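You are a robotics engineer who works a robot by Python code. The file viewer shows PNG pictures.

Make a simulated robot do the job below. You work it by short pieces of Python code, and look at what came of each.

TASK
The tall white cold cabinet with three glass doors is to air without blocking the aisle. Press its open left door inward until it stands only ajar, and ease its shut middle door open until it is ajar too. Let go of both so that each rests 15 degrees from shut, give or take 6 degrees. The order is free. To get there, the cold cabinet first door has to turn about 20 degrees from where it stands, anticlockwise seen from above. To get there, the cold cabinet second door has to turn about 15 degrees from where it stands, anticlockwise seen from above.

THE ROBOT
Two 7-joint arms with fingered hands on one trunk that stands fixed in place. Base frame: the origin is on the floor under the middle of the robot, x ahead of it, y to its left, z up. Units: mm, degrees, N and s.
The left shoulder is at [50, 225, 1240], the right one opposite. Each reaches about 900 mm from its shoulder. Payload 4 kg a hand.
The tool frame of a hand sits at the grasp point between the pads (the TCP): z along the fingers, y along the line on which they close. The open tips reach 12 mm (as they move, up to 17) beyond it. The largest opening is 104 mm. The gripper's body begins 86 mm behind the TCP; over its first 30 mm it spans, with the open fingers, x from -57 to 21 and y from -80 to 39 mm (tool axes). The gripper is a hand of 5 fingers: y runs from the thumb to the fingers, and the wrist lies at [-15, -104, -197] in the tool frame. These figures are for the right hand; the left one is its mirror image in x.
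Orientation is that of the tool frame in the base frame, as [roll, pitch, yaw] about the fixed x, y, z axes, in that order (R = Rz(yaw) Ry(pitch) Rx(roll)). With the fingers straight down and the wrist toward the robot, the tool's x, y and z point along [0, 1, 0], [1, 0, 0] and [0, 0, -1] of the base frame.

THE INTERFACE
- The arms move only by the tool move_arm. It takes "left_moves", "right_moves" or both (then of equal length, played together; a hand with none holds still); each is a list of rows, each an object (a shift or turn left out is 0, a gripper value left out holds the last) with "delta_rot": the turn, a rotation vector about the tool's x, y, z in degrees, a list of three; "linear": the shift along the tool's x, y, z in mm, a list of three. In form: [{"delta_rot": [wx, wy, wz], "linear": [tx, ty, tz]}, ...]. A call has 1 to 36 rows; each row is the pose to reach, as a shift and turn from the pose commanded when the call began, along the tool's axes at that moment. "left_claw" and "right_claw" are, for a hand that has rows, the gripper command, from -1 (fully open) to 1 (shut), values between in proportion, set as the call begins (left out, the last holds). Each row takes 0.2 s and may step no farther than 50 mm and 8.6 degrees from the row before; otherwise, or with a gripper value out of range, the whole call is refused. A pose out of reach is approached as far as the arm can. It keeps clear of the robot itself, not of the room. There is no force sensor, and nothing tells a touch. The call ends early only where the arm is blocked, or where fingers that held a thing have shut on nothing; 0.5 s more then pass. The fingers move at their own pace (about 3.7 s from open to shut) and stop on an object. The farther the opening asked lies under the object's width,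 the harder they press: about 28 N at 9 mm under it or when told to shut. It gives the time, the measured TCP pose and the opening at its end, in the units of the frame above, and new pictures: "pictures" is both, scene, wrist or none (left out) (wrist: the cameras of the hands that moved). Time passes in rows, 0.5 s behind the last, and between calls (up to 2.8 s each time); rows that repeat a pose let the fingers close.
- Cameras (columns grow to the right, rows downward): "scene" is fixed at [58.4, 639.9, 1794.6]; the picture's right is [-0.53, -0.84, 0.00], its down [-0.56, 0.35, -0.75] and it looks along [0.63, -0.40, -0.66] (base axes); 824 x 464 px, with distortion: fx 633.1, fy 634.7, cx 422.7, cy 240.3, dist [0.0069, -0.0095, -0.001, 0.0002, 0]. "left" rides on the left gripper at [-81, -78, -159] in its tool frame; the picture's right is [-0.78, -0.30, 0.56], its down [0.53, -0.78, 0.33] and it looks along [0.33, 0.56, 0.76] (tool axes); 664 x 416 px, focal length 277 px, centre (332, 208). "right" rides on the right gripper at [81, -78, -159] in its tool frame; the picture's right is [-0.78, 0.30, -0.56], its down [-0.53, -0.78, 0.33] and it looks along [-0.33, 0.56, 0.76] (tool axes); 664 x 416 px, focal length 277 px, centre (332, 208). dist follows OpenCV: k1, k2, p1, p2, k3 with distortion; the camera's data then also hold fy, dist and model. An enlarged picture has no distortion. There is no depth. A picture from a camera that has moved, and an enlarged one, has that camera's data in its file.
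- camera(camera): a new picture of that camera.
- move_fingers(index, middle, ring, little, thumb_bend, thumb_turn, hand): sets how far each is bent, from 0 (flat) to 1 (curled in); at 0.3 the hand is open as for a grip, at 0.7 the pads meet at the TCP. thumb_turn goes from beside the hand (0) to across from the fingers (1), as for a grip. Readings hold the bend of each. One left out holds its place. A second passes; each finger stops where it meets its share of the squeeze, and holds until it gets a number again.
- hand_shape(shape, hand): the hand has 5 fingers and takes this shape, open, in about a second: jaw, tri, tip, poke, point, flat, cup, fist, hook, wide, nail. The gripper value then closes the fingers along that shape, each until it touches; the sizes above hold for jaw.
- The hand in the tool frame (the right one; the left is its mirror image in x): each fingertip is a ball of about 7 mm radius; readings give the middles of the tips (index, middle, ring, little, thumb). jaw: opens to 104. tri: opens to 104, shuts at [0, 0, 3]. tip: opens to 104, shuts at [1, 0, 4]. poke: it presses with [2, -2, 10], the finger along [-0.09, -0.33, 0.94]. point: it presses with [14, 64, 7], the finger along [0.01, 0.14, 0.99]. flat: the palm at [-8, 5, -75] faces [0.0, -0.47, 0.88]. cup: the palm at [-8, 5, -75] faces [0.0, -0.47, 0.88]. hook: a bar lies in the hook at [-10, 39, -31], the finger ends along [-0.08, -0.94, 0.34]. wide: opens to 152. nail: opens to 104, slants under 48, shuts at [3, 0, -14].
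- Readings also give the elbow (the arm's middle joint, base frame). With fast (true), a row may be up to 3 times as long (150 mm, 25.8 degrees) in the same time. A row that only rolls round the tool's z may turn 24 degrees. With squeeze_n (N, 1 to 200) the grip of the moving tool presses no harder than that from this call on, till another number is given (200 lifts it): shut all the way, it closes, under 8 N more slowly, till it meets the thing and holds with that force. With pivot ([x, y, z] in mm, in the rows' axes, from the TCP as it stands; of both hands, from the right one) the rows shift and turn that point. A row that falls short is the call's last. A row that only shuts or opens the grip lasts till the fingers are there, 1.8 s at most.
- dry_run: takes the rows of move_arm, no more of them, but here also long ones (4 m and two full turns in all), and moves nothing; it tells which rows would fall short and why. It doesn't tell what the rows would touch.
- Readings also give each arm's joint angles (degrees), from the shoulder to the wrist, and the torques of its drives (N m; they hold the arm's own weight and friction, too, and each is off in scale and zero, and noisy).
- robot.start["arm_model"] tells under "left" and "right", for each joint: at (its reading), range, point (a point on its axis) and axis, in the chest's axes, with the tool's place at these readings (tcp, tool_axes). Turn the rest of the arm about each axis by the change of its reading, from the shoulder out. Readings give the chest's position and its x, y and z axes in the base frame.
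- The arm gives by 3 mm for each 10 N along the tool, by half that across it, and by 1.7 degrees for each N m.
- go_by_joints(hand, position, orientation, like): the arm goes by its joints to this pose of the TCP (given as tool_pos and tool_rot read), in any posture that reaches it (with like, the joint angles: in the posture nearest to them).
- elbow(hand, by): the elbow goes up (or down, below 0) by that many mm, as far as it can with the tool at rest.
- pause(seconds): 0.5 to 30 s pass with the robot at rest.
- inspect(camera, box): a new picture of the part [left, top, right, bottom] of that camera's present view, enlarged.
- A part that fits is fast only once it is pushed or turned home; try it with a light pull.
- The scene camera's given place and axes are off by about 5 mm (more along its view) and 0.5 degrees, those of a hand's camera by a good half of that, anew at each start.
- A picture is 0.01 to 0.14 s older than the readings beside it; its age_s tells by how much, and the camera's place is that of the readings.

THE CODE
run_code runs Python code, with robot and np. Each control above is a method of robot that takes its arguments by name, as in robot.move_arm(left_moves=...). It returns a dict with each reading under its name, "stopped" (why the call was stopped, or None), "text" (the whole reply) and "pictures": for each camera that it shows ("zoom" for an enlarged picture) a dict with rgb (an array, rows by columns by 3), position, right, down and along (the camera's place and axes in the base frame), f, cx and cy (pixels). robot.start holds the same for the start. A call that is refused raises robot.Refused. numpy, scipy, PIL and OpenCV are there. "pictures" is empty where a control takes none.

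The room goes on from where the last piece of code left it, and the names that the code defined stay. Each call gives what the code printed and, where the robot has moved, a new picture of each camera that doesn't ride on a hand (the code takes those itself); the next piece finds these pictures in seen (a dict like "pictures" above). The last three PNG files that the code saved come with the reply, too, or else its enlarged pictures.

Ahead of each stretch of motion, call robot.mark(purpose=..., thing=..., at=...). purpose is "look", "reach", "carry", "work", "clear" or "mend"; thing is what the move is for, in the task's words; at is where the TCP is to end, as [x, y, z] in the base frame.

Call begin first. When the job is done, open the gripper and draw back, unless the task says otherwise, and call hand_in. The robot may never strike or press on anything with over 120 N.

Request:
begin()

```text
The code runs in /workdir/runs/start0.
time_s: 0.0
left_tool_pos: [388.2, 450.7, 1263.5]
left_tool_rot: [-180.0, 0.0, 115.8]
left_width: 103.8
left_shape: jaw
left_bend: [0.3, 0.3, 0.3, 0.3, 0.3, 0.97]
left_fingertips: [[-5.7, 58.0, 2.9], [11.1, 59.1, 4.3], [27.8, 59.7, -0.2], [42.3, 56.6, -18.0], [-0.2, -58.6, 2.4]]
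left_joint angles: [30.6, 105.6, 2.5, 119.4, 89.9, -89.1, 51.5]
left_joint torques: [5.58, 11.11, 6.69, -3.53, -0.62, 0.52, 0.18]
left_elbow: [19.4, 559.7, 1332.1]
right_tool_pos: [597.4, -0.3, 1274.9]
right_tool_rot: [-180.0, 0.1, 115.8]
right_width: 103.7
right_shape: jaw
right_bend: [0.3, 0.3, 0.3, 0.3, 0.3, 0.97]
right_fingertips: [[6.2, 58.1, 2.7], [-10.4, 59.6, 4.5], [-28.1, 59.0, -1.0], [-43.0, 56.6, -19.5], [0.3, -59.3, 2.3]]
right_joint angles: [89.9, 11.1, -47.1, 81.4, 58.0, -101.6, 29.9]
right_joint torques: [20.12, -0.24, 6.24, 1.28, -0.3, 0.67, -0.08]
right_elbow: [395.8, -280.3, 1253.9]
chest position: [0.7, 0.0, 1240.4]
chest axes: [[1.0, 0.0, 0.0], [0.0, 1.0, 0.0], [0.0, 0.0, 1.0]]
at 0 s; pictures: scene
```

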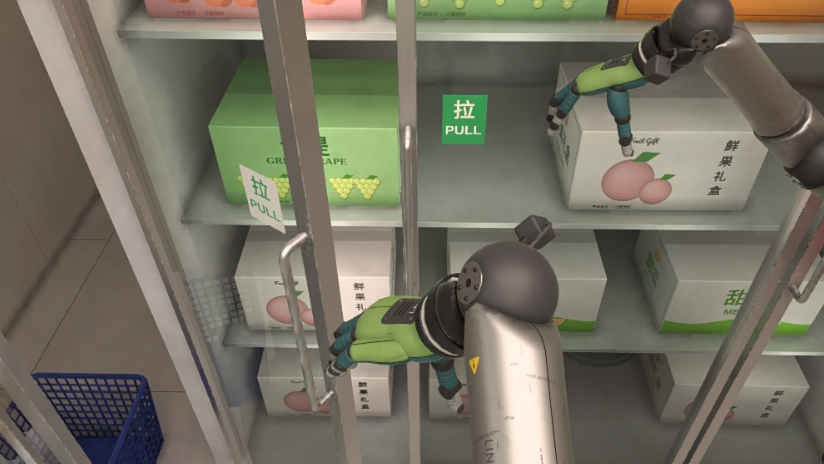

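```python
from PIL import Image
import json
print(robot.start.keys())
print(robot.start['arm_model'])
P0={}
for c in ['scene','left','right']:
    r=robot.camera(camera=c)
    p=r['pictures'][c]
    P0[c]=p
    print(c,{k:v for k,v in p.items() if k!='rgb'})
    im=Image.fromarray(p['rgb']); im=im.resize((im.width*2,im.height*2),Image.LANCZOS); im.save(f'{c}0.png')
```

```text
dict_keys(['stopped', 'text', 'time_s', 'left_tool_pos', 'left_tool_rot', 'left_width', 'left_shape', 'left_bend', 'left_fingertips', 'left_joint angles', 'left_joint torques', 'left_elbow', 'right_tool_pos', 'right_tool_rot', 'right_width', 'right_shape', 'right_bend', 'right_fingertips', 'right_joint angles', 'right_joint torques', 'right_elbow', 'chest position', 'chest axes', 'pictures', 'arm_model'])
{'left': {'at': [30.65, 105.58, 2.55, 119.39, 89.88, -89.13, 51.53], 'range': [[-66.0, 170.0], [-23.0, 147.0], [-147.0, 147.0], [2.0, 144.0], [-164.0, 164.0], [-115.0, 115.0], [-172.0, 172.0]], 'point': [[50.0, 155.0, 0.0], [50.0, 225.0, 0.0], [35.6, 326.1, 24.3], [18.8, 561.9, 91.8], [108.9, 527.6, 139.4], [287.7, 419.1, 220.8], [317.5, 433.6, 176.8]], 'axis': [[0.0, -1.0, 0.0], [0.8603, 0.0, 0.5098], [0.1369, -0.9633, -0.231], [0.5288, 0.2683, -0.8052], [-0.797, 0.4831, -0.3624], [-0.2907, -0.8329, -0.471], [-0.5415, -0.2626, 0.7987]], 'slides': [False, False, False, False, False, False, False], 'tcp': [388.2, 451.2, 23.5], 'tool_axes': [[-0.4368, 0.8996, -0.0003], [0.8996, 0.4368, 0.0], [0.0001, -0.0003, -1.0]]}, 'right': {'at': [89.86, 11.14, -47.1, 81.4, 58.04, -101.64, 29.86], 'range': [[-66.0, 170.0], [-23.0, 147.0], [-147.0, 147.0], [2.0, 144.0], [-164.0, 164.0], [-115.0, 115.0], [-172.0, 172.0]], 'point': [[50.0, -155.0, 0.0], [50.0, -225.0, 0.0], [153.0, -245.3, -0.3], [396.3, -278.2, 12.8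], [445.7, -212.2, 81.7], [510.4, -59.2, 232.6], [540.2, -44.8, 188.6]], 'axis': [[0.0, -1.0, 0.0], [-0.0025, 0.0, -1.0], [0.9812, -0.1932, -0.0024], [-0.1297, -0.6679, 0.7328], [0.2883, 0.6817, 0.6724], [0.7363, -0.6068, 0.2996], [0.5415, 0.2627, -0.7986]], 'slides': [False, False, False, False, False, False, False], 'tcp': [597.8, -0.1, 35.3], 'tool_axes': [[-0.4365, 0.8997, 0.0001], [0.8997, 0.4365, 0.0001], [0.0, 0.0001, -1.0]]}}
scene {'position': array([  58.4,  639.9, 1794.6]), 'right': array([-0.5347, -0.845 ,  0.    ]), 'down': array([-0.5599,  0.3543, -0.749 ]), 'along': array([ 0.633 , -0.4005, -0.6625]), 'f': 633.1, 'cx': 422.7, 'cy': 240.3, 'fy': 634.7, 'dist': array([ 0.0069, -0.0095, -0.001 ,  0.0002,  0.    ]), 'model': 'radial', 'age_s': 0.112}
left {'position': array([ 352.7,  341.8, 1424. ]), 'right': array([ 0.0738, -0.8271, -0.5571]), 'down': array([-0.9323,  0.1411, -0.3331]), 'along': array([ 0.3541,  0.544 , -0.7608]), 'f': 276.8, 'cx': 332.0, 'cy': 208.0, 'age_s': 0.109}
right {'position': array([ 492.4,   37.9, 1435. ]), 'right': array([ 0.6041, -0.5703,  0.5567]), 'down': array([-0.4669, -0.8193, -0.3328]), 'along': array([ 0.6458, -0.0588, -0.7612]), 'f': 276.8, 'cx': 332.0, 'cy': 208.0, 'age_s': 0.097}
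at 0 s; pictures: scene0.png, left0.png, right0.png
```

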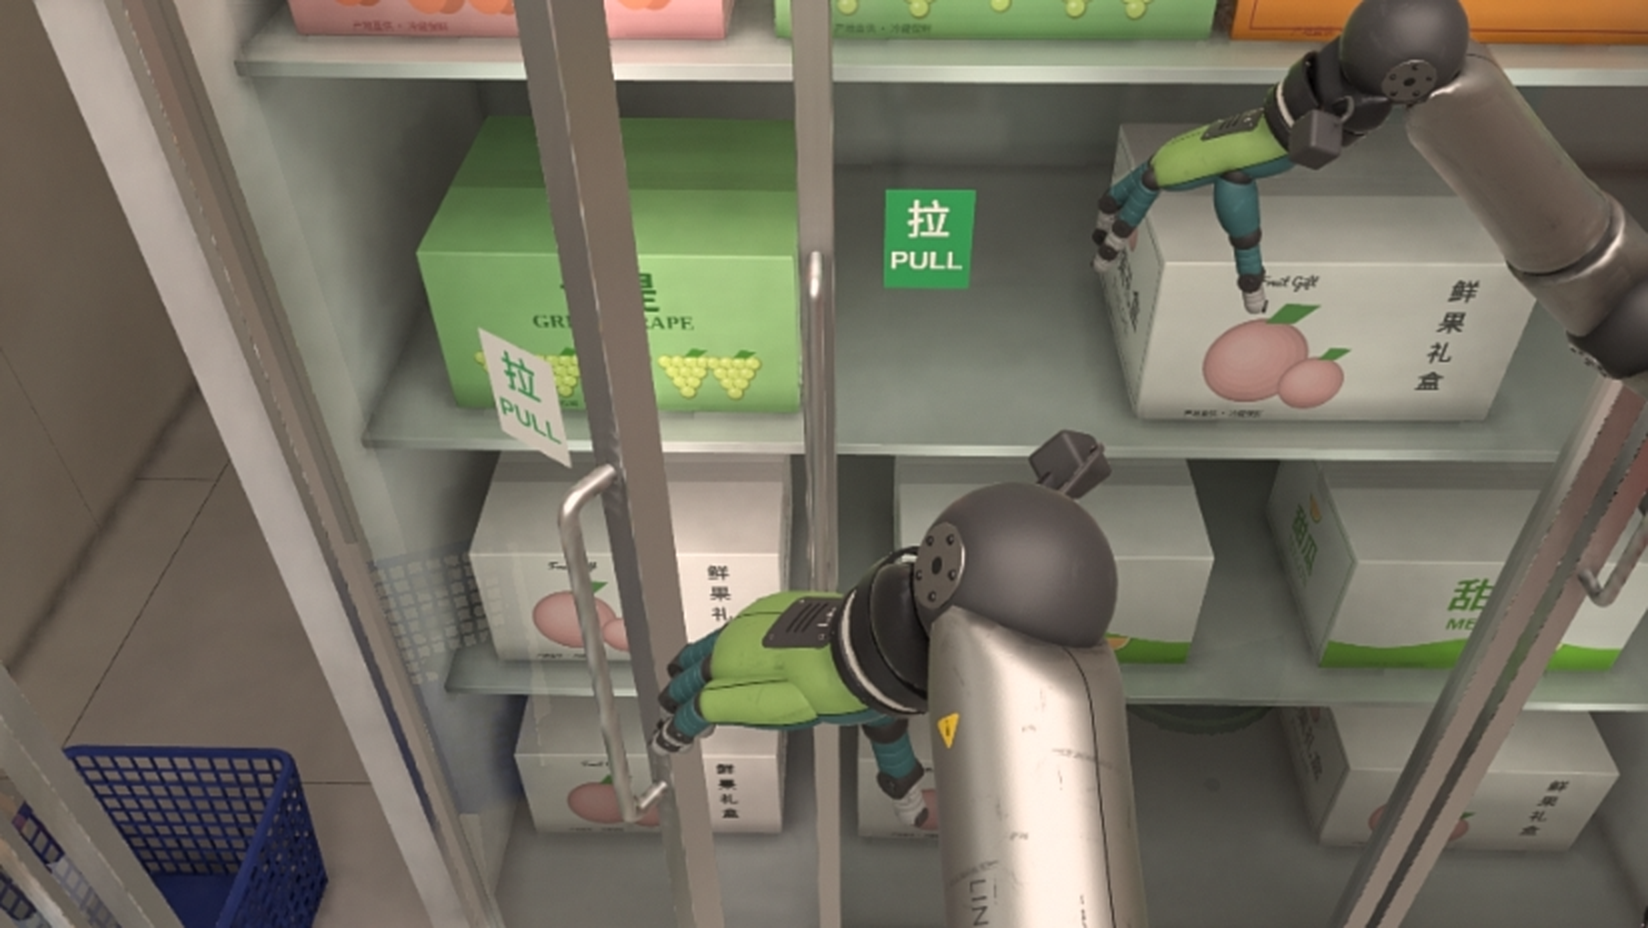

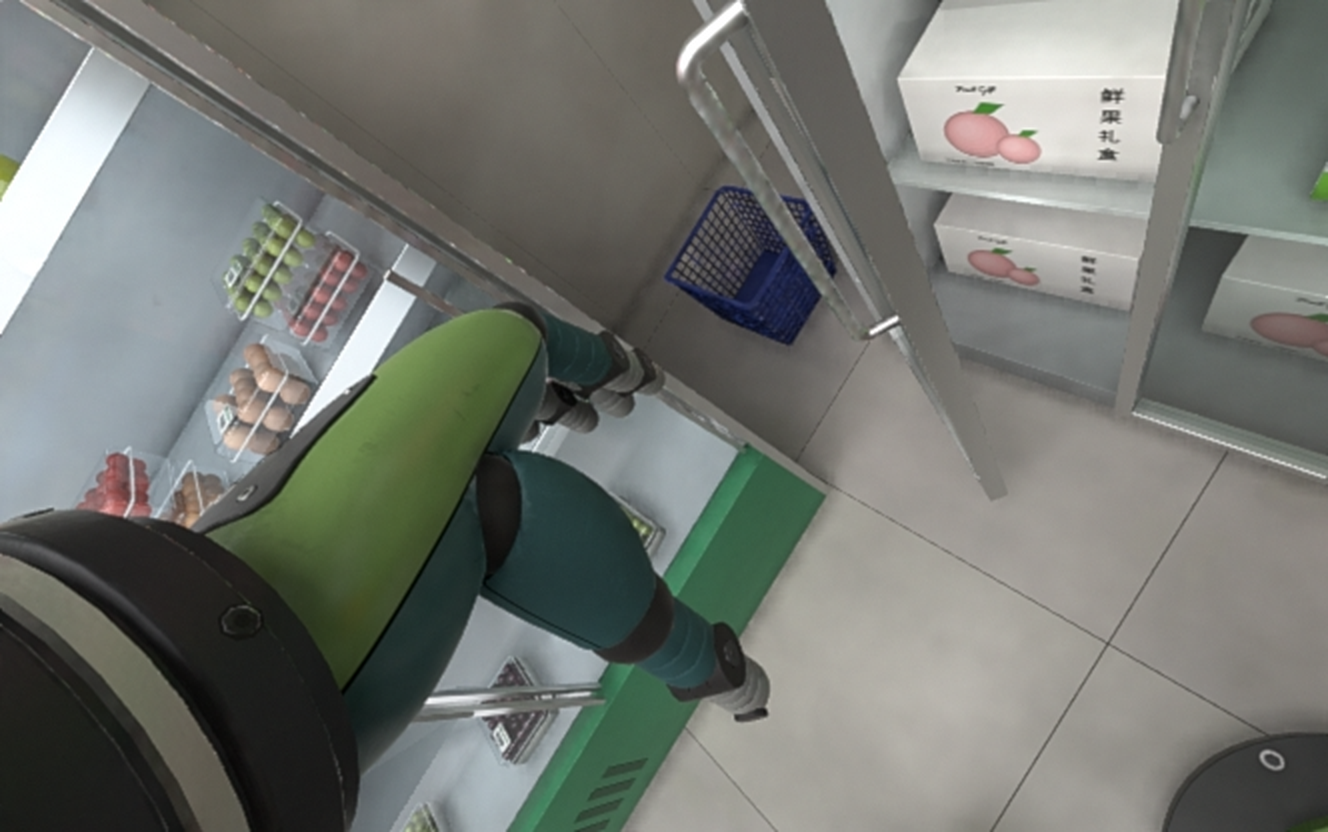

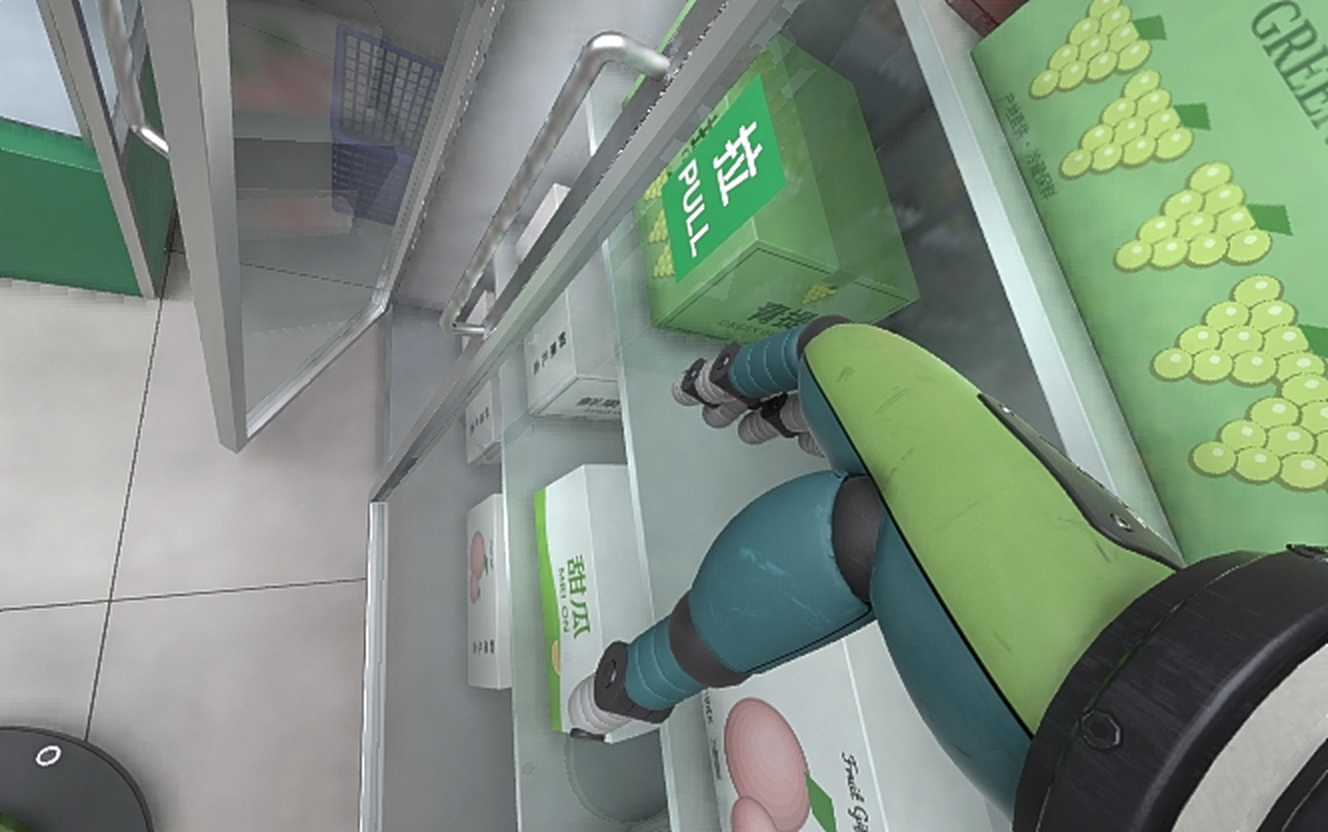

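```python
import cv2
from scipy.spatial.transform import Rotation as Rot
def ray(p,u,v):
    if 'dist' in p and p['dist'] is not None and np.any(p['dist']):
        K=np.array([[p['f'],0,p['cx']],[0,p.get('fy',p['f']),p['cy']],[0,0,1]])
        x,y=cv2.undistortPoints(np.array([[[u,v]]],float),K,np.array(p['dist'],float))[0,0]
    else:
        x=(u-p['cx'])/p['f']; y=(v-p['cy'])/p.get('fy',p['f'])
    d=np.array(p['right'])*x+np.array(p['down'])*y+np.array(p['along'])
    return np.array(p['position'],float),d/np.linalg.norm(d)
def proj(p,X):
    X=np.atleast_2d(np.array(X,float))-p['position']
    M=np.array([p['right'],p['down'],p['along']]).T
    c=np.linalg.solve(M,X.T).T
    x=c[:,0]/c[:,2];y=c[:,1]/c[:,2]
    if 'dist' in p and p['dist'] is not None:
        k1,k2,p1,p2,k3=p['dist'];r2=x*x+y*y
        k=1+k1*r2+k2*r2**2+k3*r2**3
        x,y=x*k+2*p1*x*y+p2*(r2+2*x*x),y*k+p1*(r2+2*y*y)+2*p2*x*y
    return np.c_[x*p['f']+p['cx'],y*p.get('fy',p['f'])+p['cy']]
def tri(rays):
    A=np.zeros((3,3));b=np.zeros(3)
    for o,d in rays:
        M=np.eye(3)-np.outer(d,d);A+=M;b+=M@o
    X=np.linalg.solve(A,b)
    return X,[round(float(np.linalg.norm(np.cross(X-o,d))),1) for o,d in rays]
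def onz(r,z):
    o,d=r; return o+d*(z-o[2])/d[2]
Z={}
def zoom(name,c,box):
    r=robot.inspect(camera=c,box=box); p=r['pictures']['zoom']; Z[name]=p
    Image.fromarray(p['rgb']).save(name+'.png'); print(name,p['rgb'].shape,{k:v for k,v in p.items() if k!='rgb'})
    return p
zoom('s1','scene',[230,200,430,440])
zoom('s2','scene',[360,80,520,240])
zoom('s3','scene',[660,170,824,464])
```

```text
s1 (460, 824, 3) {'position': array([  58.4,  639.9, 1794.6]), 'right': array([-0.5347, -0.845 ,  0.    ]), 'down': array([-0.5599,  0.3543, -0.749 ]), 'along': array([ 0.633 , -0.4005, -0.6625]), 'f': 1215.8, 'cx': 589.9, 'cy': 77.1, 'age_s': 0.112}
s2 (460, 824, 3) {'position': array([  58.4,  639.9, 1794.6]), 'right': array([-0.5347, -0.845 ,  0.    ]), 'down': array([-0.5599,  0.3543, -0.749 ]), 'along': array([ 0.633 , -0.4005, -0.6625]), 'f': 1826.3, 'cx': 362.0, 'cy': 460.5, 'age_s': 0.112}
s3 (460, 824, 3) {'position': array([  58.4,  639.9, 1794.6]), 'right': array([-0.5347, -0.845 ,  0.    ]), 'down': array([-0.5599,  0.3543, -0.749 ]), 'along': array([ 0.633 , -0.4005, -0.6625]), 'f': 992.6, 'cx': 150.6, 'cy': 109.6, 'age_s': 0.112}
at 0 s; pictures: s1.png, s2.png, s3.png
```

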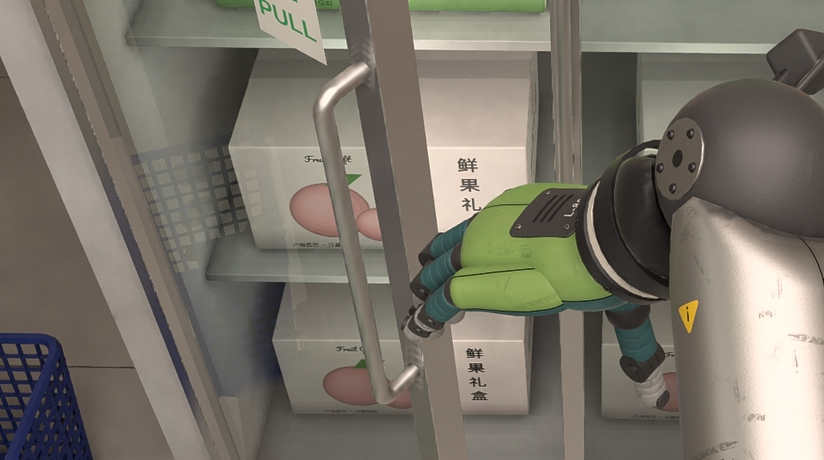

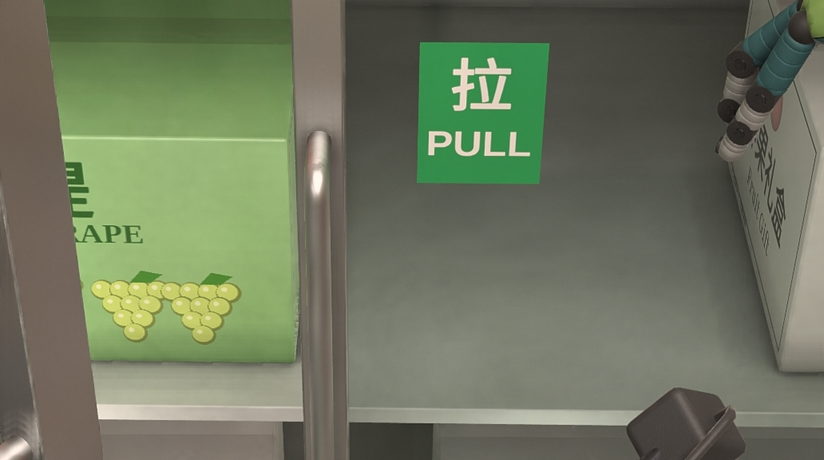

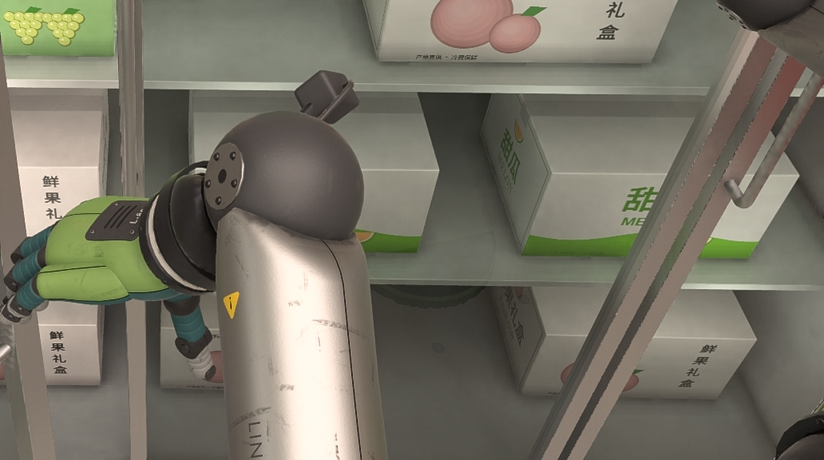

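```python
zoom('l1','left',[320,0,640,200])
zoom('l2','left',[440,130,664,270])
zoom('r1','right',[180,0,460,175])
```

```text
l1 (416, 664, 3) {'position': array([ 352.7,  341.8, 1424. ]), 'right': array([ 0.0738, -0.8271, -0.5571]), 'down': array([-0.9323,  0.1411, -0.3331]), 'along': array([ 0.3541,  0.544 , -0.7608]), 'f': 574.3, 'cx': 24.9, 'cy': 431.6, 'age_s': 0.109}
l2 (416, 664, 3) {'position': array([ 352.7,  341.8, 1424. ]), 'right': array([ 0.0738, -0.8271, -0.5571]), 'down': array([-0.9323,  0.1411, -0.3331]), 'along': array([ 0.3541,  0.544 , -0.7608]), 'f': 820.4, 'cx': -320.1, 'cy': 231.7, 'age_s': 0.109}
r1 (416, 664, 3) {'position': array([ 492.4,   37.9, 1435. ]), 'right': array([ 0.6041, -0.5703,  0.5567]), 'down': array([-0.4669, -0.8193, -0.3328]), 'along': array([ 0.6458, -0.0588, -0.7612]), 'f': 656.3, 'cx': 360.5, 'cy': 493.3, 'age_s': 0.097}
at 0 s; pictures: l1.png, l2.png, r1.png
```

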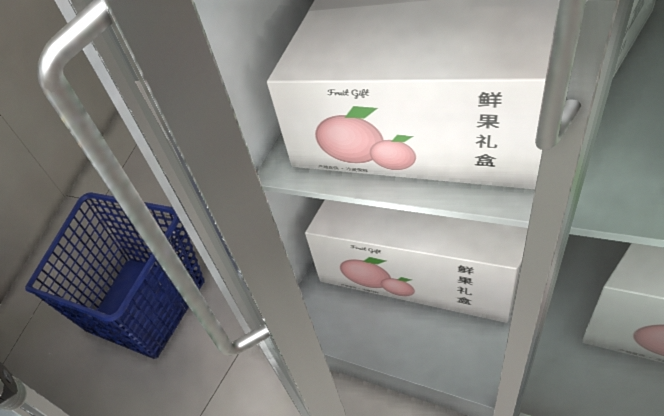

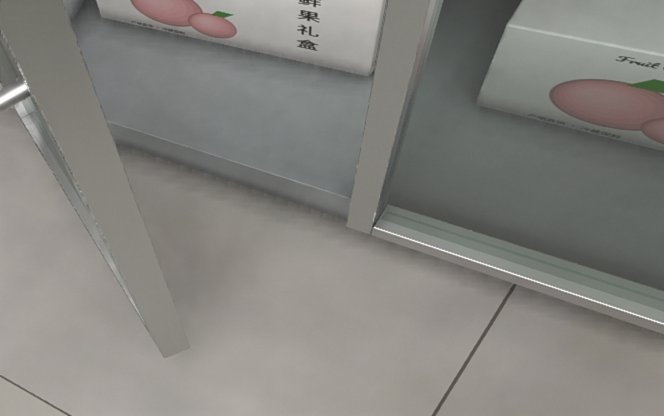

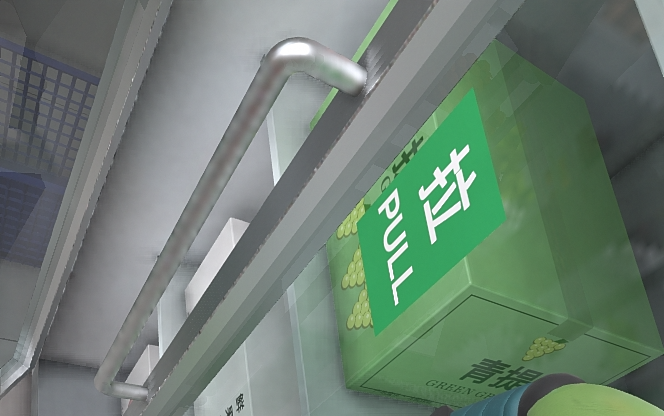

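```python
zoom('r2','right',[60,120,300,270])
zoom('r3','right',[20,0,280,162])
zoom('r4','right',[60,230,356,415])
```

```text
r2 (416, 664, 3) {'position': array([ 492.4,   37.9, 1435. ]), 'right': array([ 0.6041, -0.5703,  0.5567]), 'down': array([-0.4669, -0.8193, -0.3328]), 'along': array([ 0.6458, -0.0588, -0.7612]), 'f': 765.7, 'cx': 752.5, 'cy': 244.0, 'age_s': 0.097}
r3 (416, 664, 3) {'position': array([ 492.4,   37.9, 1435. ]), 'right': array([ 0.6041, -0.5703,  0.5567]), 'down': array([-0.4669, -0.8193, -0.3328]), 'along': array([ 0.6458, -0.0588, -0.7612]), 'f': 706.8, 'cx': 796.8, 'cy': 531.2, 'age_s': 0.097}
r4 (416, 664, 3) {'position': array([ 492.4,   37.9, 1435. ]), 'right': array([ 0.6041, -0.5703,  0.5567]), 'down': array([-0.4669, -0.8193, -0.3328]), 'along': array([ 0.6458, -0.0588, -0.7612]), 'f': 620.8, 'cx': 610.2, 'cy': -48.9, 'age_s': 0.097}
at 0 s; pictures: r2.png, r3.png, r4.png
```

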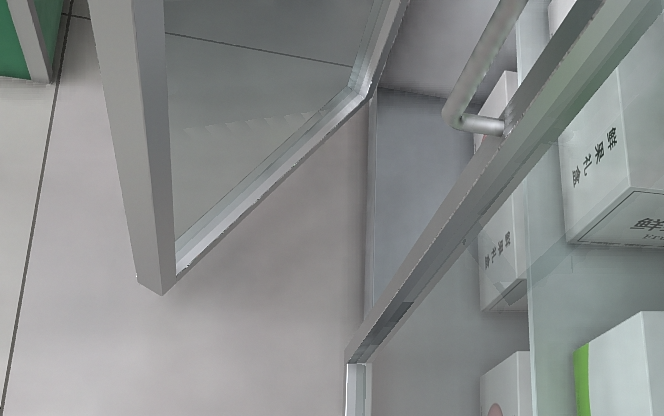

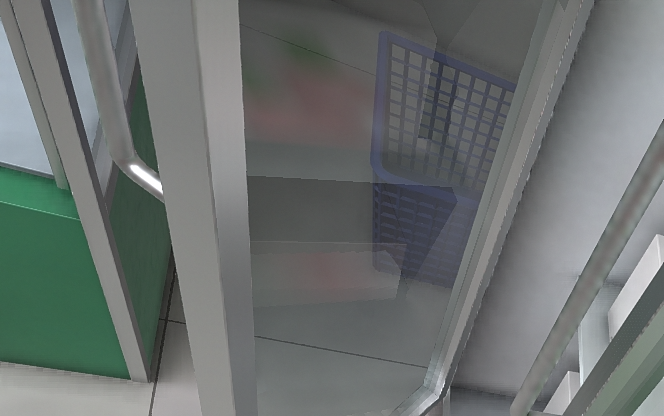

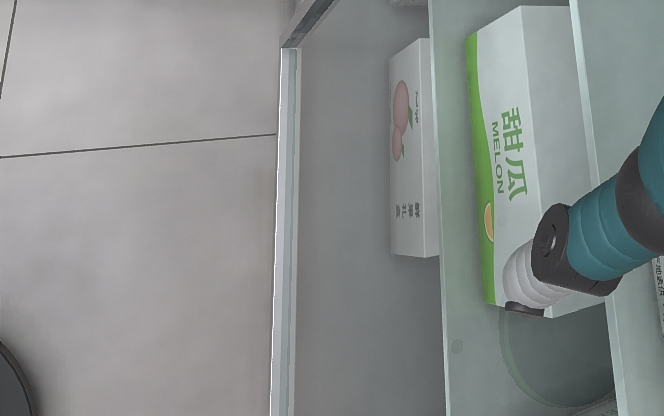

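```python
np.set_printoptions(precision=1,suppress=True)
def T(name,*obs):
    X,e=tri([ray(Z[k] if k in Z else P0[k],u,v) for k,u,v in obs]); print(name,X,e); return X
pts={}
pts['h1top']=T('h1 top corner',('s1',322,101),('l1',48,60))
pts['h1topbase']=T('h1 top base',('s1',365,69),('l1',105,9))
pts['h1bot']=T('h1 bot corner',('s1',385,399),('l1',228,349),('r3',122,160))
pts['h1botbase']=T('h1 bot base',('s1',415,371),('l1',267,332))
pts['h2top']=T('h2 top corner',('s2',317,178),('r1',290,50))
pts['h2topbase']=T('h2 top base',('s2',319,141),('r1',360,82))
pts['h2bot']=T('h2 bot corner',('l1',546,141),('r1',103,385))
pts['h2botbase']=T('h2 bot base',('l1',573,105),('r1',146,394))
pts['st1']=T('sticker TL',('s2',420,42),('r1',473,87))
pts['st2']=T('sticker TR',('s2',549.5,43),('r1',507,219))
pts['st3']=T('sticker BL',('s2',417,183),('r1',357,224))
pts['st4']=T('sticker BR',('s2',539.5,184),('r1',375,336))
pts['d1bo']=T('d1 bottom outer free',('l2',164,357),('r2',138,282))
pts['d1bi']=T('d1 bottom inner free',('l2',190,348),('r2',162,295))
pts['d2b']=T('d2 bottom outer free',('l2',347,226),('r2',345,349))
T('floor cross',('left',554.5,321.5),('right',55,300.5))
```

```text
h1 top corner [ 654.9  473.  1246.9] [1.4, 1.4]
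h1 top base [ 664.8  437.1 1250. ] [2.2, 2.2]
h1 bot corner [643.5 471.1 910.7] [4.4, 1.3, 4.2]
h1 bot base [657.2 436.7 909.1] [3.7, 3.7]
h2 top corner [ 777.1  212.3 1251.9] [5.3, 5.3]
h2 top base [ 811.   191.  1251.8] [4.0, 4.0]
h2 bot corner [771.8 210.4 906.4] [1.6, 1.6]
h2 bot base [802.1 188.  903.6] [0.8, 0.8]
sticker TL [ 792.4  138.  1306.2] [3.7, 3.7]
sticker TR [ 754.4   78.9 1305.7] [3.9, 3.9]
sticker BL [ 791.1  137.3 1216. ] [4.6, 4.6]
sticker BR [ 750.8   79.4 1217.2] [4.9, 4.9]
d1 bottom outer free [645.8 430.2 100. ] [3.5, 3.5]
d1 bottom inner free [657.9 398.  100.8] [1.9, 1.9]
d2 bottom outer free [809.7 199.2 100.3] [2.6, 2.6]
floor cross [382.1 274.7  22.5] [3.4, 3.4]
at 0 s; pictures: none, as the robot has not moved
```

```python
for nm,k,u,v in [('d1 inner hinge bot','r2',372,96),('d1 inner mid','r2',270,194),('d1 inner free','r2',162,295),('d2 outer free','r2',345,349),('d2 outer','r4',279,42),('d2 outer far','r4',269,415),('d2 outer l2','l2',347,226),('d2 outer l2 far','l2',663,336)]:
    print(nm,onz(ray(Z[k],u,v),100))
print('h3 bot corner',onz(ray(Z['s3'],743,203),906),'base',onz(ray(Z['s3'],731,185),906))
for nm,u,v in [('shelf1 L',240/2,62/2),('shelf1 R',1640/2,68/2),('shelf2 L',365/2,440/2),('shelf2 R',1555/2,452/2)]:
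    print(nm,onz(ray(P0['scene'],u,v),1000))
zoom('s4','scene',[640,330,824,434])
zoom('s5','scene',[0,0,300,169])
zoom('s6','scene',[0,280,326,464])
```

```text
d1 inner hinge bot [1090.1  563.1  100. ]
d1 inner mid [854.4 471.4 100. ]
d1 inner free [656.2 397.3 100. ]
d2 outer free [807.4 198.1 100. ]
d2 outer [800.1 189.2 100. ]
d2 outer far [ 456.8 -324.9  100. ]
d2 outer l2 [812.3 200.2 100. ]
d2 outer l2 far [644.4 -44.6 100. ]
h3 bot corner [ 375.1 -416.6  906. ] base [ 401.6 -431.9  906. ]
shelf1 L [2105.9  422.9 1000. ]
shelf1 R [  965.8 -1336.5  1000. ]
shelf2 L [1120.3  526.2 1000. ]
shelf2 R [ 484.4 -444.1 1000. ]
s4 (460, 824, 3) {'position': array([  58.4,  639.9, 1794.6]), 'right': array([-0.5, -0.8,  0. ]), 'down': array([-0.6,  0.4, -0.7]), 'along': array([ 0.6, -0.4, -0.7]), 'f': 2803.8, 'cx': -956.6, 'cy': -396.6, 'age_s': 0.112}
s5 (460, 824, 3) {'position': array([  58.4,  639.9, 1794.6]), 'right': array([-0.5, -0.8,  0. ]), 'down': array([-0.6,  0.4, -0.7]), 'along': array([ 0.6, -0.4, -0.7]), 'f': 1728.8, 'cx': 1155.7, 'cy': 653.0, 'age_s': 0.112}
s6 (460, 824, 3) {'position': array([  58.4,  639.9, 1794.6]), 'right': array([-0.5, -0.8,  0. ]), 'down': array([-0.6,  0.4, -0.7]), 'along': array([ 0.6, -0.4, -0.7]), 'f': 1583.3, 'cx': 1061.5, 'cy': -99.2, 'age_s': 0.112}
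at 0 s; pictures: s4.png, s5.png, s6.png
```

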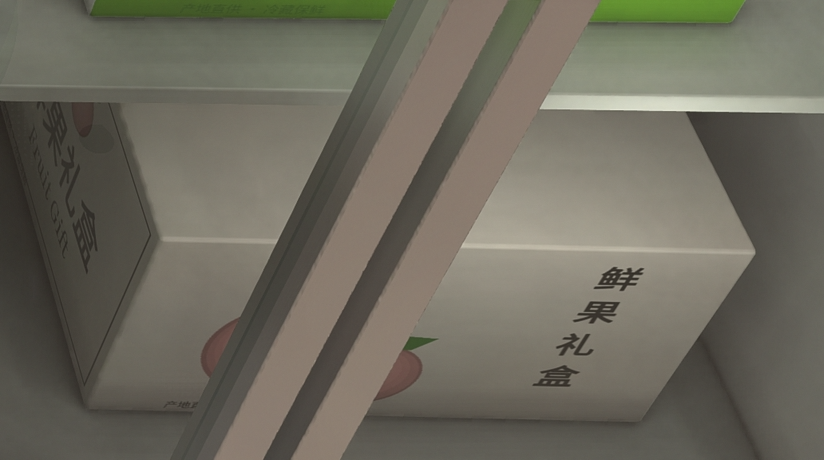

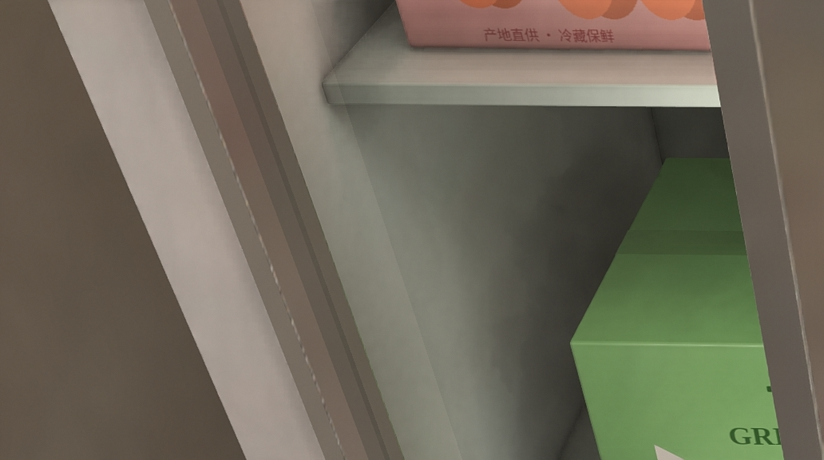

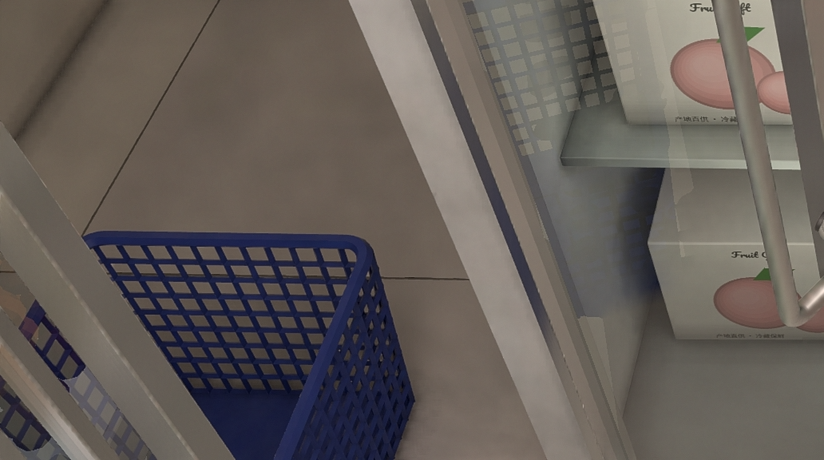

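```python
np.set_printoptions(precision=2,suppress=True)
AM=robot.start['arm_model']; CH=np.array(robot.start['chest position'])
def fk(hand,q):
    m=AM[hand]; Tm=np.eye(4); P=[]
    for i in range(7):
        p=np.array(m['point'][i]);a=np.array(m['axis'][i]);a=a/np.linalg.norm(a)
        P.append(Tm[:3,:3]@p+Tm[:3,3]+CH)
        R=Rot.from_rotvec(a*np.radians(q[i]-m['at'][i])).as_matrix()
        A=np.eye(4);A[:3,:3]=R;A[:3,3]=p-R@p
        Tm=Tm@A
    return Tm[:3,:3]@np.array(m['tcp'])+Tm[:3,3]+CH, Tm[:3,:3]@np.array(m['tool_axes']).T, np.array(P)
def Rm(rpy): return Rot.from_euler('xyz',rpy,degrees=True).as_matrix()
def rpy(R): return Rot.from_matrix(R).as_euler('xyz',degrees=True)
def rows(p0,R0,poses):
    return [{'linear':[float(x) for x in R0.T@(p-p0)],'delta_rot':[float(x) for x in np.degrees(Rot.from_matrix(R0.T@R).as_rotvec())]} for p,R in poses]
S=robot.start
pL,RL=np.array(S['left_tool_pos']),Rm(S['left_tool_rot'])
pR,RR=np.array(S['right_tool_pos']),Rm(S['right_tool_rot'])
a=np.radians(33.5); U=np.array([-np.sin(a),-np.cos(a),0]); N=np.array([-np.cos(a),np.sin(a),0]); O=np.array([809,198.5,0])
def cab(X): X=np.array(X)-O; return np.array([X@U,X@N,X[...,2]]).T
def onplane(r,n0=0):
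    o,d=r; return o+d*((n0-(o-O)@N)/(d@N))
for nm,u,v in [('d2 hinge stile L',452,0),('R',505,0),('L',213,459),('R',264,459),('d3 L',543,0),('d3 R',599,0)]:
    print(nm,cab(onplane(ray(Z['s4'],u,v))))
for nm,u,v in [('d2 free stile L',292,0),('R',344,0)]:
    print(nm,cab(onplane(ray(Z['s2'],u,v))))
for k,v in pts.items(): print(k,cab(v))
r=robot.dry_run(right_moves=rows(pR,RR,[(pR+N*100,RR),(pR+N*200,RR)]))
print(r)
```

```text
d2 hinge stile L [684.85   0.   790.55]
R [709.15  -0.   791.14]
L [681.62  -0.   399.31]
R [709.65  -0.   400.24]
d3 L [726.56  -0.   791.55]
d3 R [752.19   0.   792.17]
d2 free stile L [  -8.09    0.   1344.57]
R [  18.97   -0.   1344.85]
h1top [-143.8   280.02 1246.86]
h1topbase [-119.36  251.98 1249.99]
h1bot [-135.93  288.48  910.72]
h1botbase [-114.83  258.07  909.06]
h2top [   6.14   34.24 1251.95]
h2topbase [   5.13   -5.77 1251.78]
h2bot [ 10.63  37.58 906.37]
h2botbase [ 12.52  -0.05 903.63]
st1 [  59.63  -19.59 1306.16]
st2 [ 129.83  -20.49 1305.65]
st3 [  60.91  -18.89 1216.01]
st4 [ 131.38  -17.22 1217.19]
d1bo [-103.14  263.97  100.01]
d1bi [-82.93 236.11 100.85]
d2b [ -1.02  -0.21 100.32]
{'stopped': None, 'text': 'every row is in reach\nright fingertips at the last pose, as now bent (base frame): [[480.0, 141.0, 1273.0], [489.0, 126.0, 1272.0], [496.0, 111.0, 1276.0], [501.0, 96.0, 1295.0], [378.0, 84.0, 1274.0]]', 'every row is in reach': '', 'right fingertips at the last pose, as now bent (base frame)': [[480.0, 141.0, 1273.0], [489.0, 126.0, 1272.0], [496.0, 111.0, 1276.0], [501.0, 96.0, 1295.0], [378.0, 84.0, 1274.0]], 'pictures': {}}
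at 0 s; pictures: scene
```

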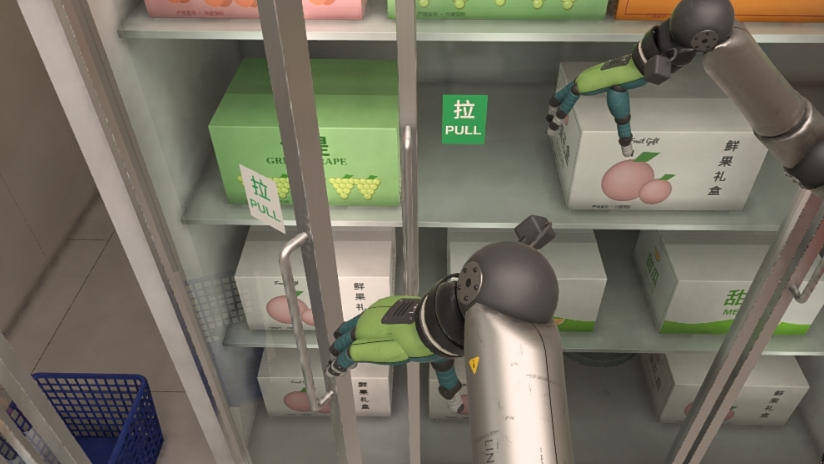

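```python
for nm,u,v in [('green corner',826/2,494/2),('green front',600/2,831/2)]:
    X=onz(ray(P0['left'],u,v),0);print(nm,X,cab(X))
X=onz(ray(Z['r3'],150,383),0);print(X,cab(X))
def ik_step(hand,q,p,R,it=30,w=None):
    q=np.array(q,float);rng=np.array(AM[hand]['range'])
    for _ in range(it):
        p0,R0,_P=fk(hand,q)
        e=np.r_[p-p0,200*Rot.from_matrix(R@R0.T).as_rotvec()]
        if np.linalg.norm(e)<0.05:break
        J=np.zeros((6,7))
        for i in range(7):
            d=q.copy();d[i]+=0.01;p1,R1,_P=fk(hand,d)
            J[:,i]=np.r_[p1-p0,200*Rot.from_matrix(R1@R0.T).as_rotvec()]/0.01
        dq=J.T@np.linalg.solve(J@J.T+1e-3*np.eye(6),e)
        dq*=min(1,3/np.abs(dq).max())
        q=np.clip(q+dq,rng[:,0],rng[:,1])
    return q,np.linalg.norm(e)
def Rside(az):
    a=np.radians(az); z=np.array([np.cos(a),np.sin(a),0]); x=np.array([0,0,-1.]); return np.c_[x,np.cross(z,x),z]
def slerp(R0,R1,s): return R0@Rot.from_rotvec(s*Rot.from_matrix(R0.T@R1).as_rotvec()).as_matrix()
def ease(n,ramp=0.25):
    t=np.linspace(0,1,2001);v=np.minimum(1,np.minimum(t,1-t)/ramp);s=np.cumsum(v);s/=s[-1]
    return np.interp(np.arange(1,n+1)/n,t,s)
def bez(P,s):
    P=[np.array(p,float) for p in P]
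    while len(P)>1:P=[a*(1-s)+b*s for a,b in zip(P[:-1],P[1:])]
    return P[0]
def Rz(d): return Rot.from_euler('z',d,degrees=True).as_matrix()
H2=O+U*710-N*17
def d2dist(X,ang): return (np.array(X)-H2)@(Rz(ang)@N)-17
bar2=np.array([774,210.5,1150.])
Rg=Rside(-33.5); pre=bar2+N*95
n=18;ss=ease(n)
Lp=[(bez([pL,pL+[30,-90,-30],pre+N*110,pre],s),slerp(RL,Rg,s)) for s in ss]
qR0=np.array(S['right_joint angles']);qL0=np.array(S['left_joint angles'])
pRe=np.array([370,0,1060.]); RRe=Rz(20)@RR
Rp=[(bez([pR,pR+N*130+[0,0,-10],pRe],s),slerp(RR,RRe,s)) for s in ss]
box=np.array([[x,y,z] for x in(-58,24) for y in(-68,74) for z in(-129,11)])
qL=qL0.copy();qR=qR0.copy()
for (p,R),(p2,R2) in zip(Lp,Rp):
    qL,e=ik_step('left',qL,p,R);qR,e2=ik_step('right',qR,p2,R2)
    PL=fk('left',qL)[2];PR=fk('right',qR)[2]
    ax=PR[5]-PR[1];ax/=np.linalg.norm(ax);el=PR[3]-PR[1];Le=np.linalg.norm(el)
    worst=cab(PR[1])[1]-Le*np.cos(np.arccos(-ax@N)-np.arccos(el@ax/Le))
    bl=(box*[-1,1,1])@R.T+p
    print(p.round(),qL.round(),'el',PL[3].round(),'d1edge',np.linalg.norm(bl[:,:2]-[655,405],axis=1).min().round(),'| R',qR.round(),'el',PR[3].round(),cab(PR[3])[1].round(),worst.round(),'wr',PR[5].round(),'hand',d2dist(box@R2.T+p2,0).min().round(),d2dist(box@R2.T+p2,15).min().round(),round(e+e2,1))
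print(robot.dry_run(left_moves=rows(pL,RL,Lp),right_moves=rows(pR,RR,Rp))['text'])
```

```text
green corner [711.12 813.92   0.  ] [-459.16  421.29    0.  ]
green front [-179.09 1463.71   -0.  ] [-509.68 1522.27   -0.  ]
[720.5  796.56   0.  ] [-449.87  403.89    0.  ]
[ 389.  448. 1263.] [ 32. 105.   2. 120.  90. -89.  52.] el [  20.  563. 1329.] d1edge 197.0 | R [  90.   11.  -47.   82.   58. -102.   30.] el [ 397. -278. 1252.] 80.0 72.0 wr [ 508.  -58. 1472.] hand -19.0 -138.0 0.0
[ 392.  442. 1260.] [ 33. 104.   1. 121.  89. -89.  55.] el [  21.  565. 1321.] d1edge 192.0 | R [  89.   11.  -47.   83.   58. -102.   31.] el [ 397. -278. 1251.] 81.0 72.0 wr [ 503.  -55. 1471.] hand -12.0 -132.0 0.0
[ 397.  431. 1256.] [ 36. 102.  -2. 122.  88. -88.  58.] el [  25.  568. 1309.] d1edge 184.0 | R [  89.   11.  -47.   85.   59. -103.   32.] el [ 397. -277. 1249.] 81.0 71.0 wr [ 495.  -51. 1470.] hand -1.0 -121.0 0.0
[ 408.  418. 1249.] [ 42. 100.  -8. 124.  86. -85.  64.] el [  28.  571. 1295.] d1edge 172.0 | R [  88.   11.  -47.   87.   59. -103.   33.] el [ 398. -276. 1244.] 81.0 71.0 wr [ 484.  -46. 1466.] hand 14.0 -107.0 0.0
[ 424.  402. 1240.] [ 45. 100. -14. 126.  84. -78.  70.] el [  26.  571. 1292.] d1edge 155.0 | R [  87.   11.  -47.   91.   60. -104.   34.] el [ 398. -276. 1238.] 81.0 70.0 wr [ 469.  -42. 1460.] hand 32.0 -90.0 0.0
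[ 444.  386. 1229.] [ 46.  99. -19. 128.  80. -71.  78.] el [  28.  572. 1288.] d1edge 135.0 | R [  86.   11.  -47.   94.   60. -105.   36.] el [ 397. -277. 1230.] 81.0 68.0 wr [ 455.  -38. 1452.] hand 50.0 -72.0 0.0
[ 467.  372. 1218.] [ 46.  97. -23. 129.  74. -65.  86.] el [  37.  573. 1280.] d1edge 114.0 | R [  84.   11.  -47.   98.   60. -105.   37.] el [ 397. -279. 1220.] 81.0 66.0 wr [ 440.  -36. 1441.] hand 67.0 -54.0 0.0
[ 492.  359. 1207.] [ 44.  94. -26. 130.  66. -60.  95.] el [  52.  575. 1265.] d1edge 93.0 | R [  83.   12.  -47.  102.   61. -105.   38.] el [ 395. -282. 1209.] 80.0 64.0 wr [ 425.  -36. 1428.] hand 83.0 -37.0 0.0
[ 518.  346. 1195.] [ 42.  90. -28. 129.  56. -57. 104.] el [  72.  575. 1244.] d1edge 72.0 | R [  80.   13.  -48.  106.   61. -105.   40.] el [ 393. -286. 1197.] 79.0 61.0 wr [ 410.  -37. 1413.] hand 99.0 -20.0 0.0
[ 546.  333. 1185.] [ 40.  84. -29. 128.  46. -55. 112.] el [  94.  572. 1216.] d1edge 56.0 | R [  78.   13.  -48.  110.   61. -105.   41.] el [ 390. -292. 1182.] 79.0 59.0 wr [ 395.  -40. 1396.] hand 114.0 -4.0 0.0
[ 574.  322. 1175.] [ 38.  77. -30. 126.  35. -53. 120.] el [ 117.  564. 1183.] d1edge 43.0 | R [  75.   15.  -49.  115.   61. -105.   42.] el [ 385. -299. 1167.] 79.0 56.0 wr [ 380.  -44. 1377.] hand 128.0 12.0 0.0
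[ 602.  310. 1166.] [ 36.  70. -31. 123.  25. -51. 126.] el [ 140.  551. 1147.] d1edge 29.0 | R [  72.   16.  -50.  119.   60. -104.   43.] el [ 379. -308. 1150.] 79.0 54.0 wr [ 365.  -50. 1356.] hand 142.0 28.0 0.0
[ 629.  298. 1159.] [ 34.  62. -30. 119.  15. -50. 131.] el [ 161.  531. 1109.] d1edge 46.0 | R [  69.   18.  -51.  124.   59. -103.   43.] el [ 371. -319. 1132.] 80.0 51.0 wr [ 350.  -57. 1333.] hand 154.0 44.0 0.0
[ 654.  286. 1154.] [ 33.  55. -29. 115.   6. -48. 136.] el [ 179.  505. 1073.] d1edge 56.0 | R [  66.   20.  -52.  128.   57. -102.   43.] el [ 360. -332. 1114.] 82.0 50.0 wr [ 335.  -66. 1308.] hand 166.0 58.0 0.0
[ 673.  276. 1151.] [ 32.  48. -28. 111.  -1. -46. 140.] el [ 193.  480. 1046.] d1edge 42.0 | R [  62.   23.  -53.  132.   56. -100.   43.] el [ 348. -345. 1099.] 84.0 49.0 wr [ 323.  -74. 1287.] hand 175.0 70.0 0.0
[ 685.  269. 1150.] [ 31.  44. -27. 109.  -6. -44. 142.] el [ 201.  460. 1028.] d1edge 34.0 | R [ 60.  24. -54. 134.  54. -99.  43.] el [ 339. -354. 1088.] 87.0 48.0 wr [ 315.  -80. 1271.] hand 181.0 78.0 0.0
[ 693.  264. 1150.] [ 31.  41. -27. 107.  -9. -43. 144.] el [ 206.  447. 1018.] d1edge 30.0 | R [ 59.  25. -55. 135.  53. -98.  42.] el [ 332. -361. 1082.] 89.0 48.0 wr [ 309.  -84. 1261.] hand 185.0 83.0 0.0
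[ 695.  263. 1150.] [ 31.  40. -26. 107. -10. -43. 144.] el [ 208.  443. 1015.] d1edge 28.0 | R [ 58.  26. -55. 136.  53. -98.  42.] el [ 330. -363. 1080.] 90.0 48.0 wr [ 308.  -85. 1257.] hand 186.0 85.0 0.0
every row is in reach
left fingertips at the last pose, as now bent (base frame): [[730.0, 311.0, 1156.0], [731.0, 311.0, 1139.0], [728.0, 314.0, 1122.0], [711.0, 322.0, 1107.0], [664.0, 214.0, 1150.0]]
right fingertips at the last pose, as now bent (base frame): [[406.0, 46.0, 1058.0], [419.0, 35.0, 1057.0], [431.0, 23.0, 1061.0], [441.0, 11.0, 1080.0], [329.0, -42.0, 1059.0]]
at 0 s; pictures: scene
```

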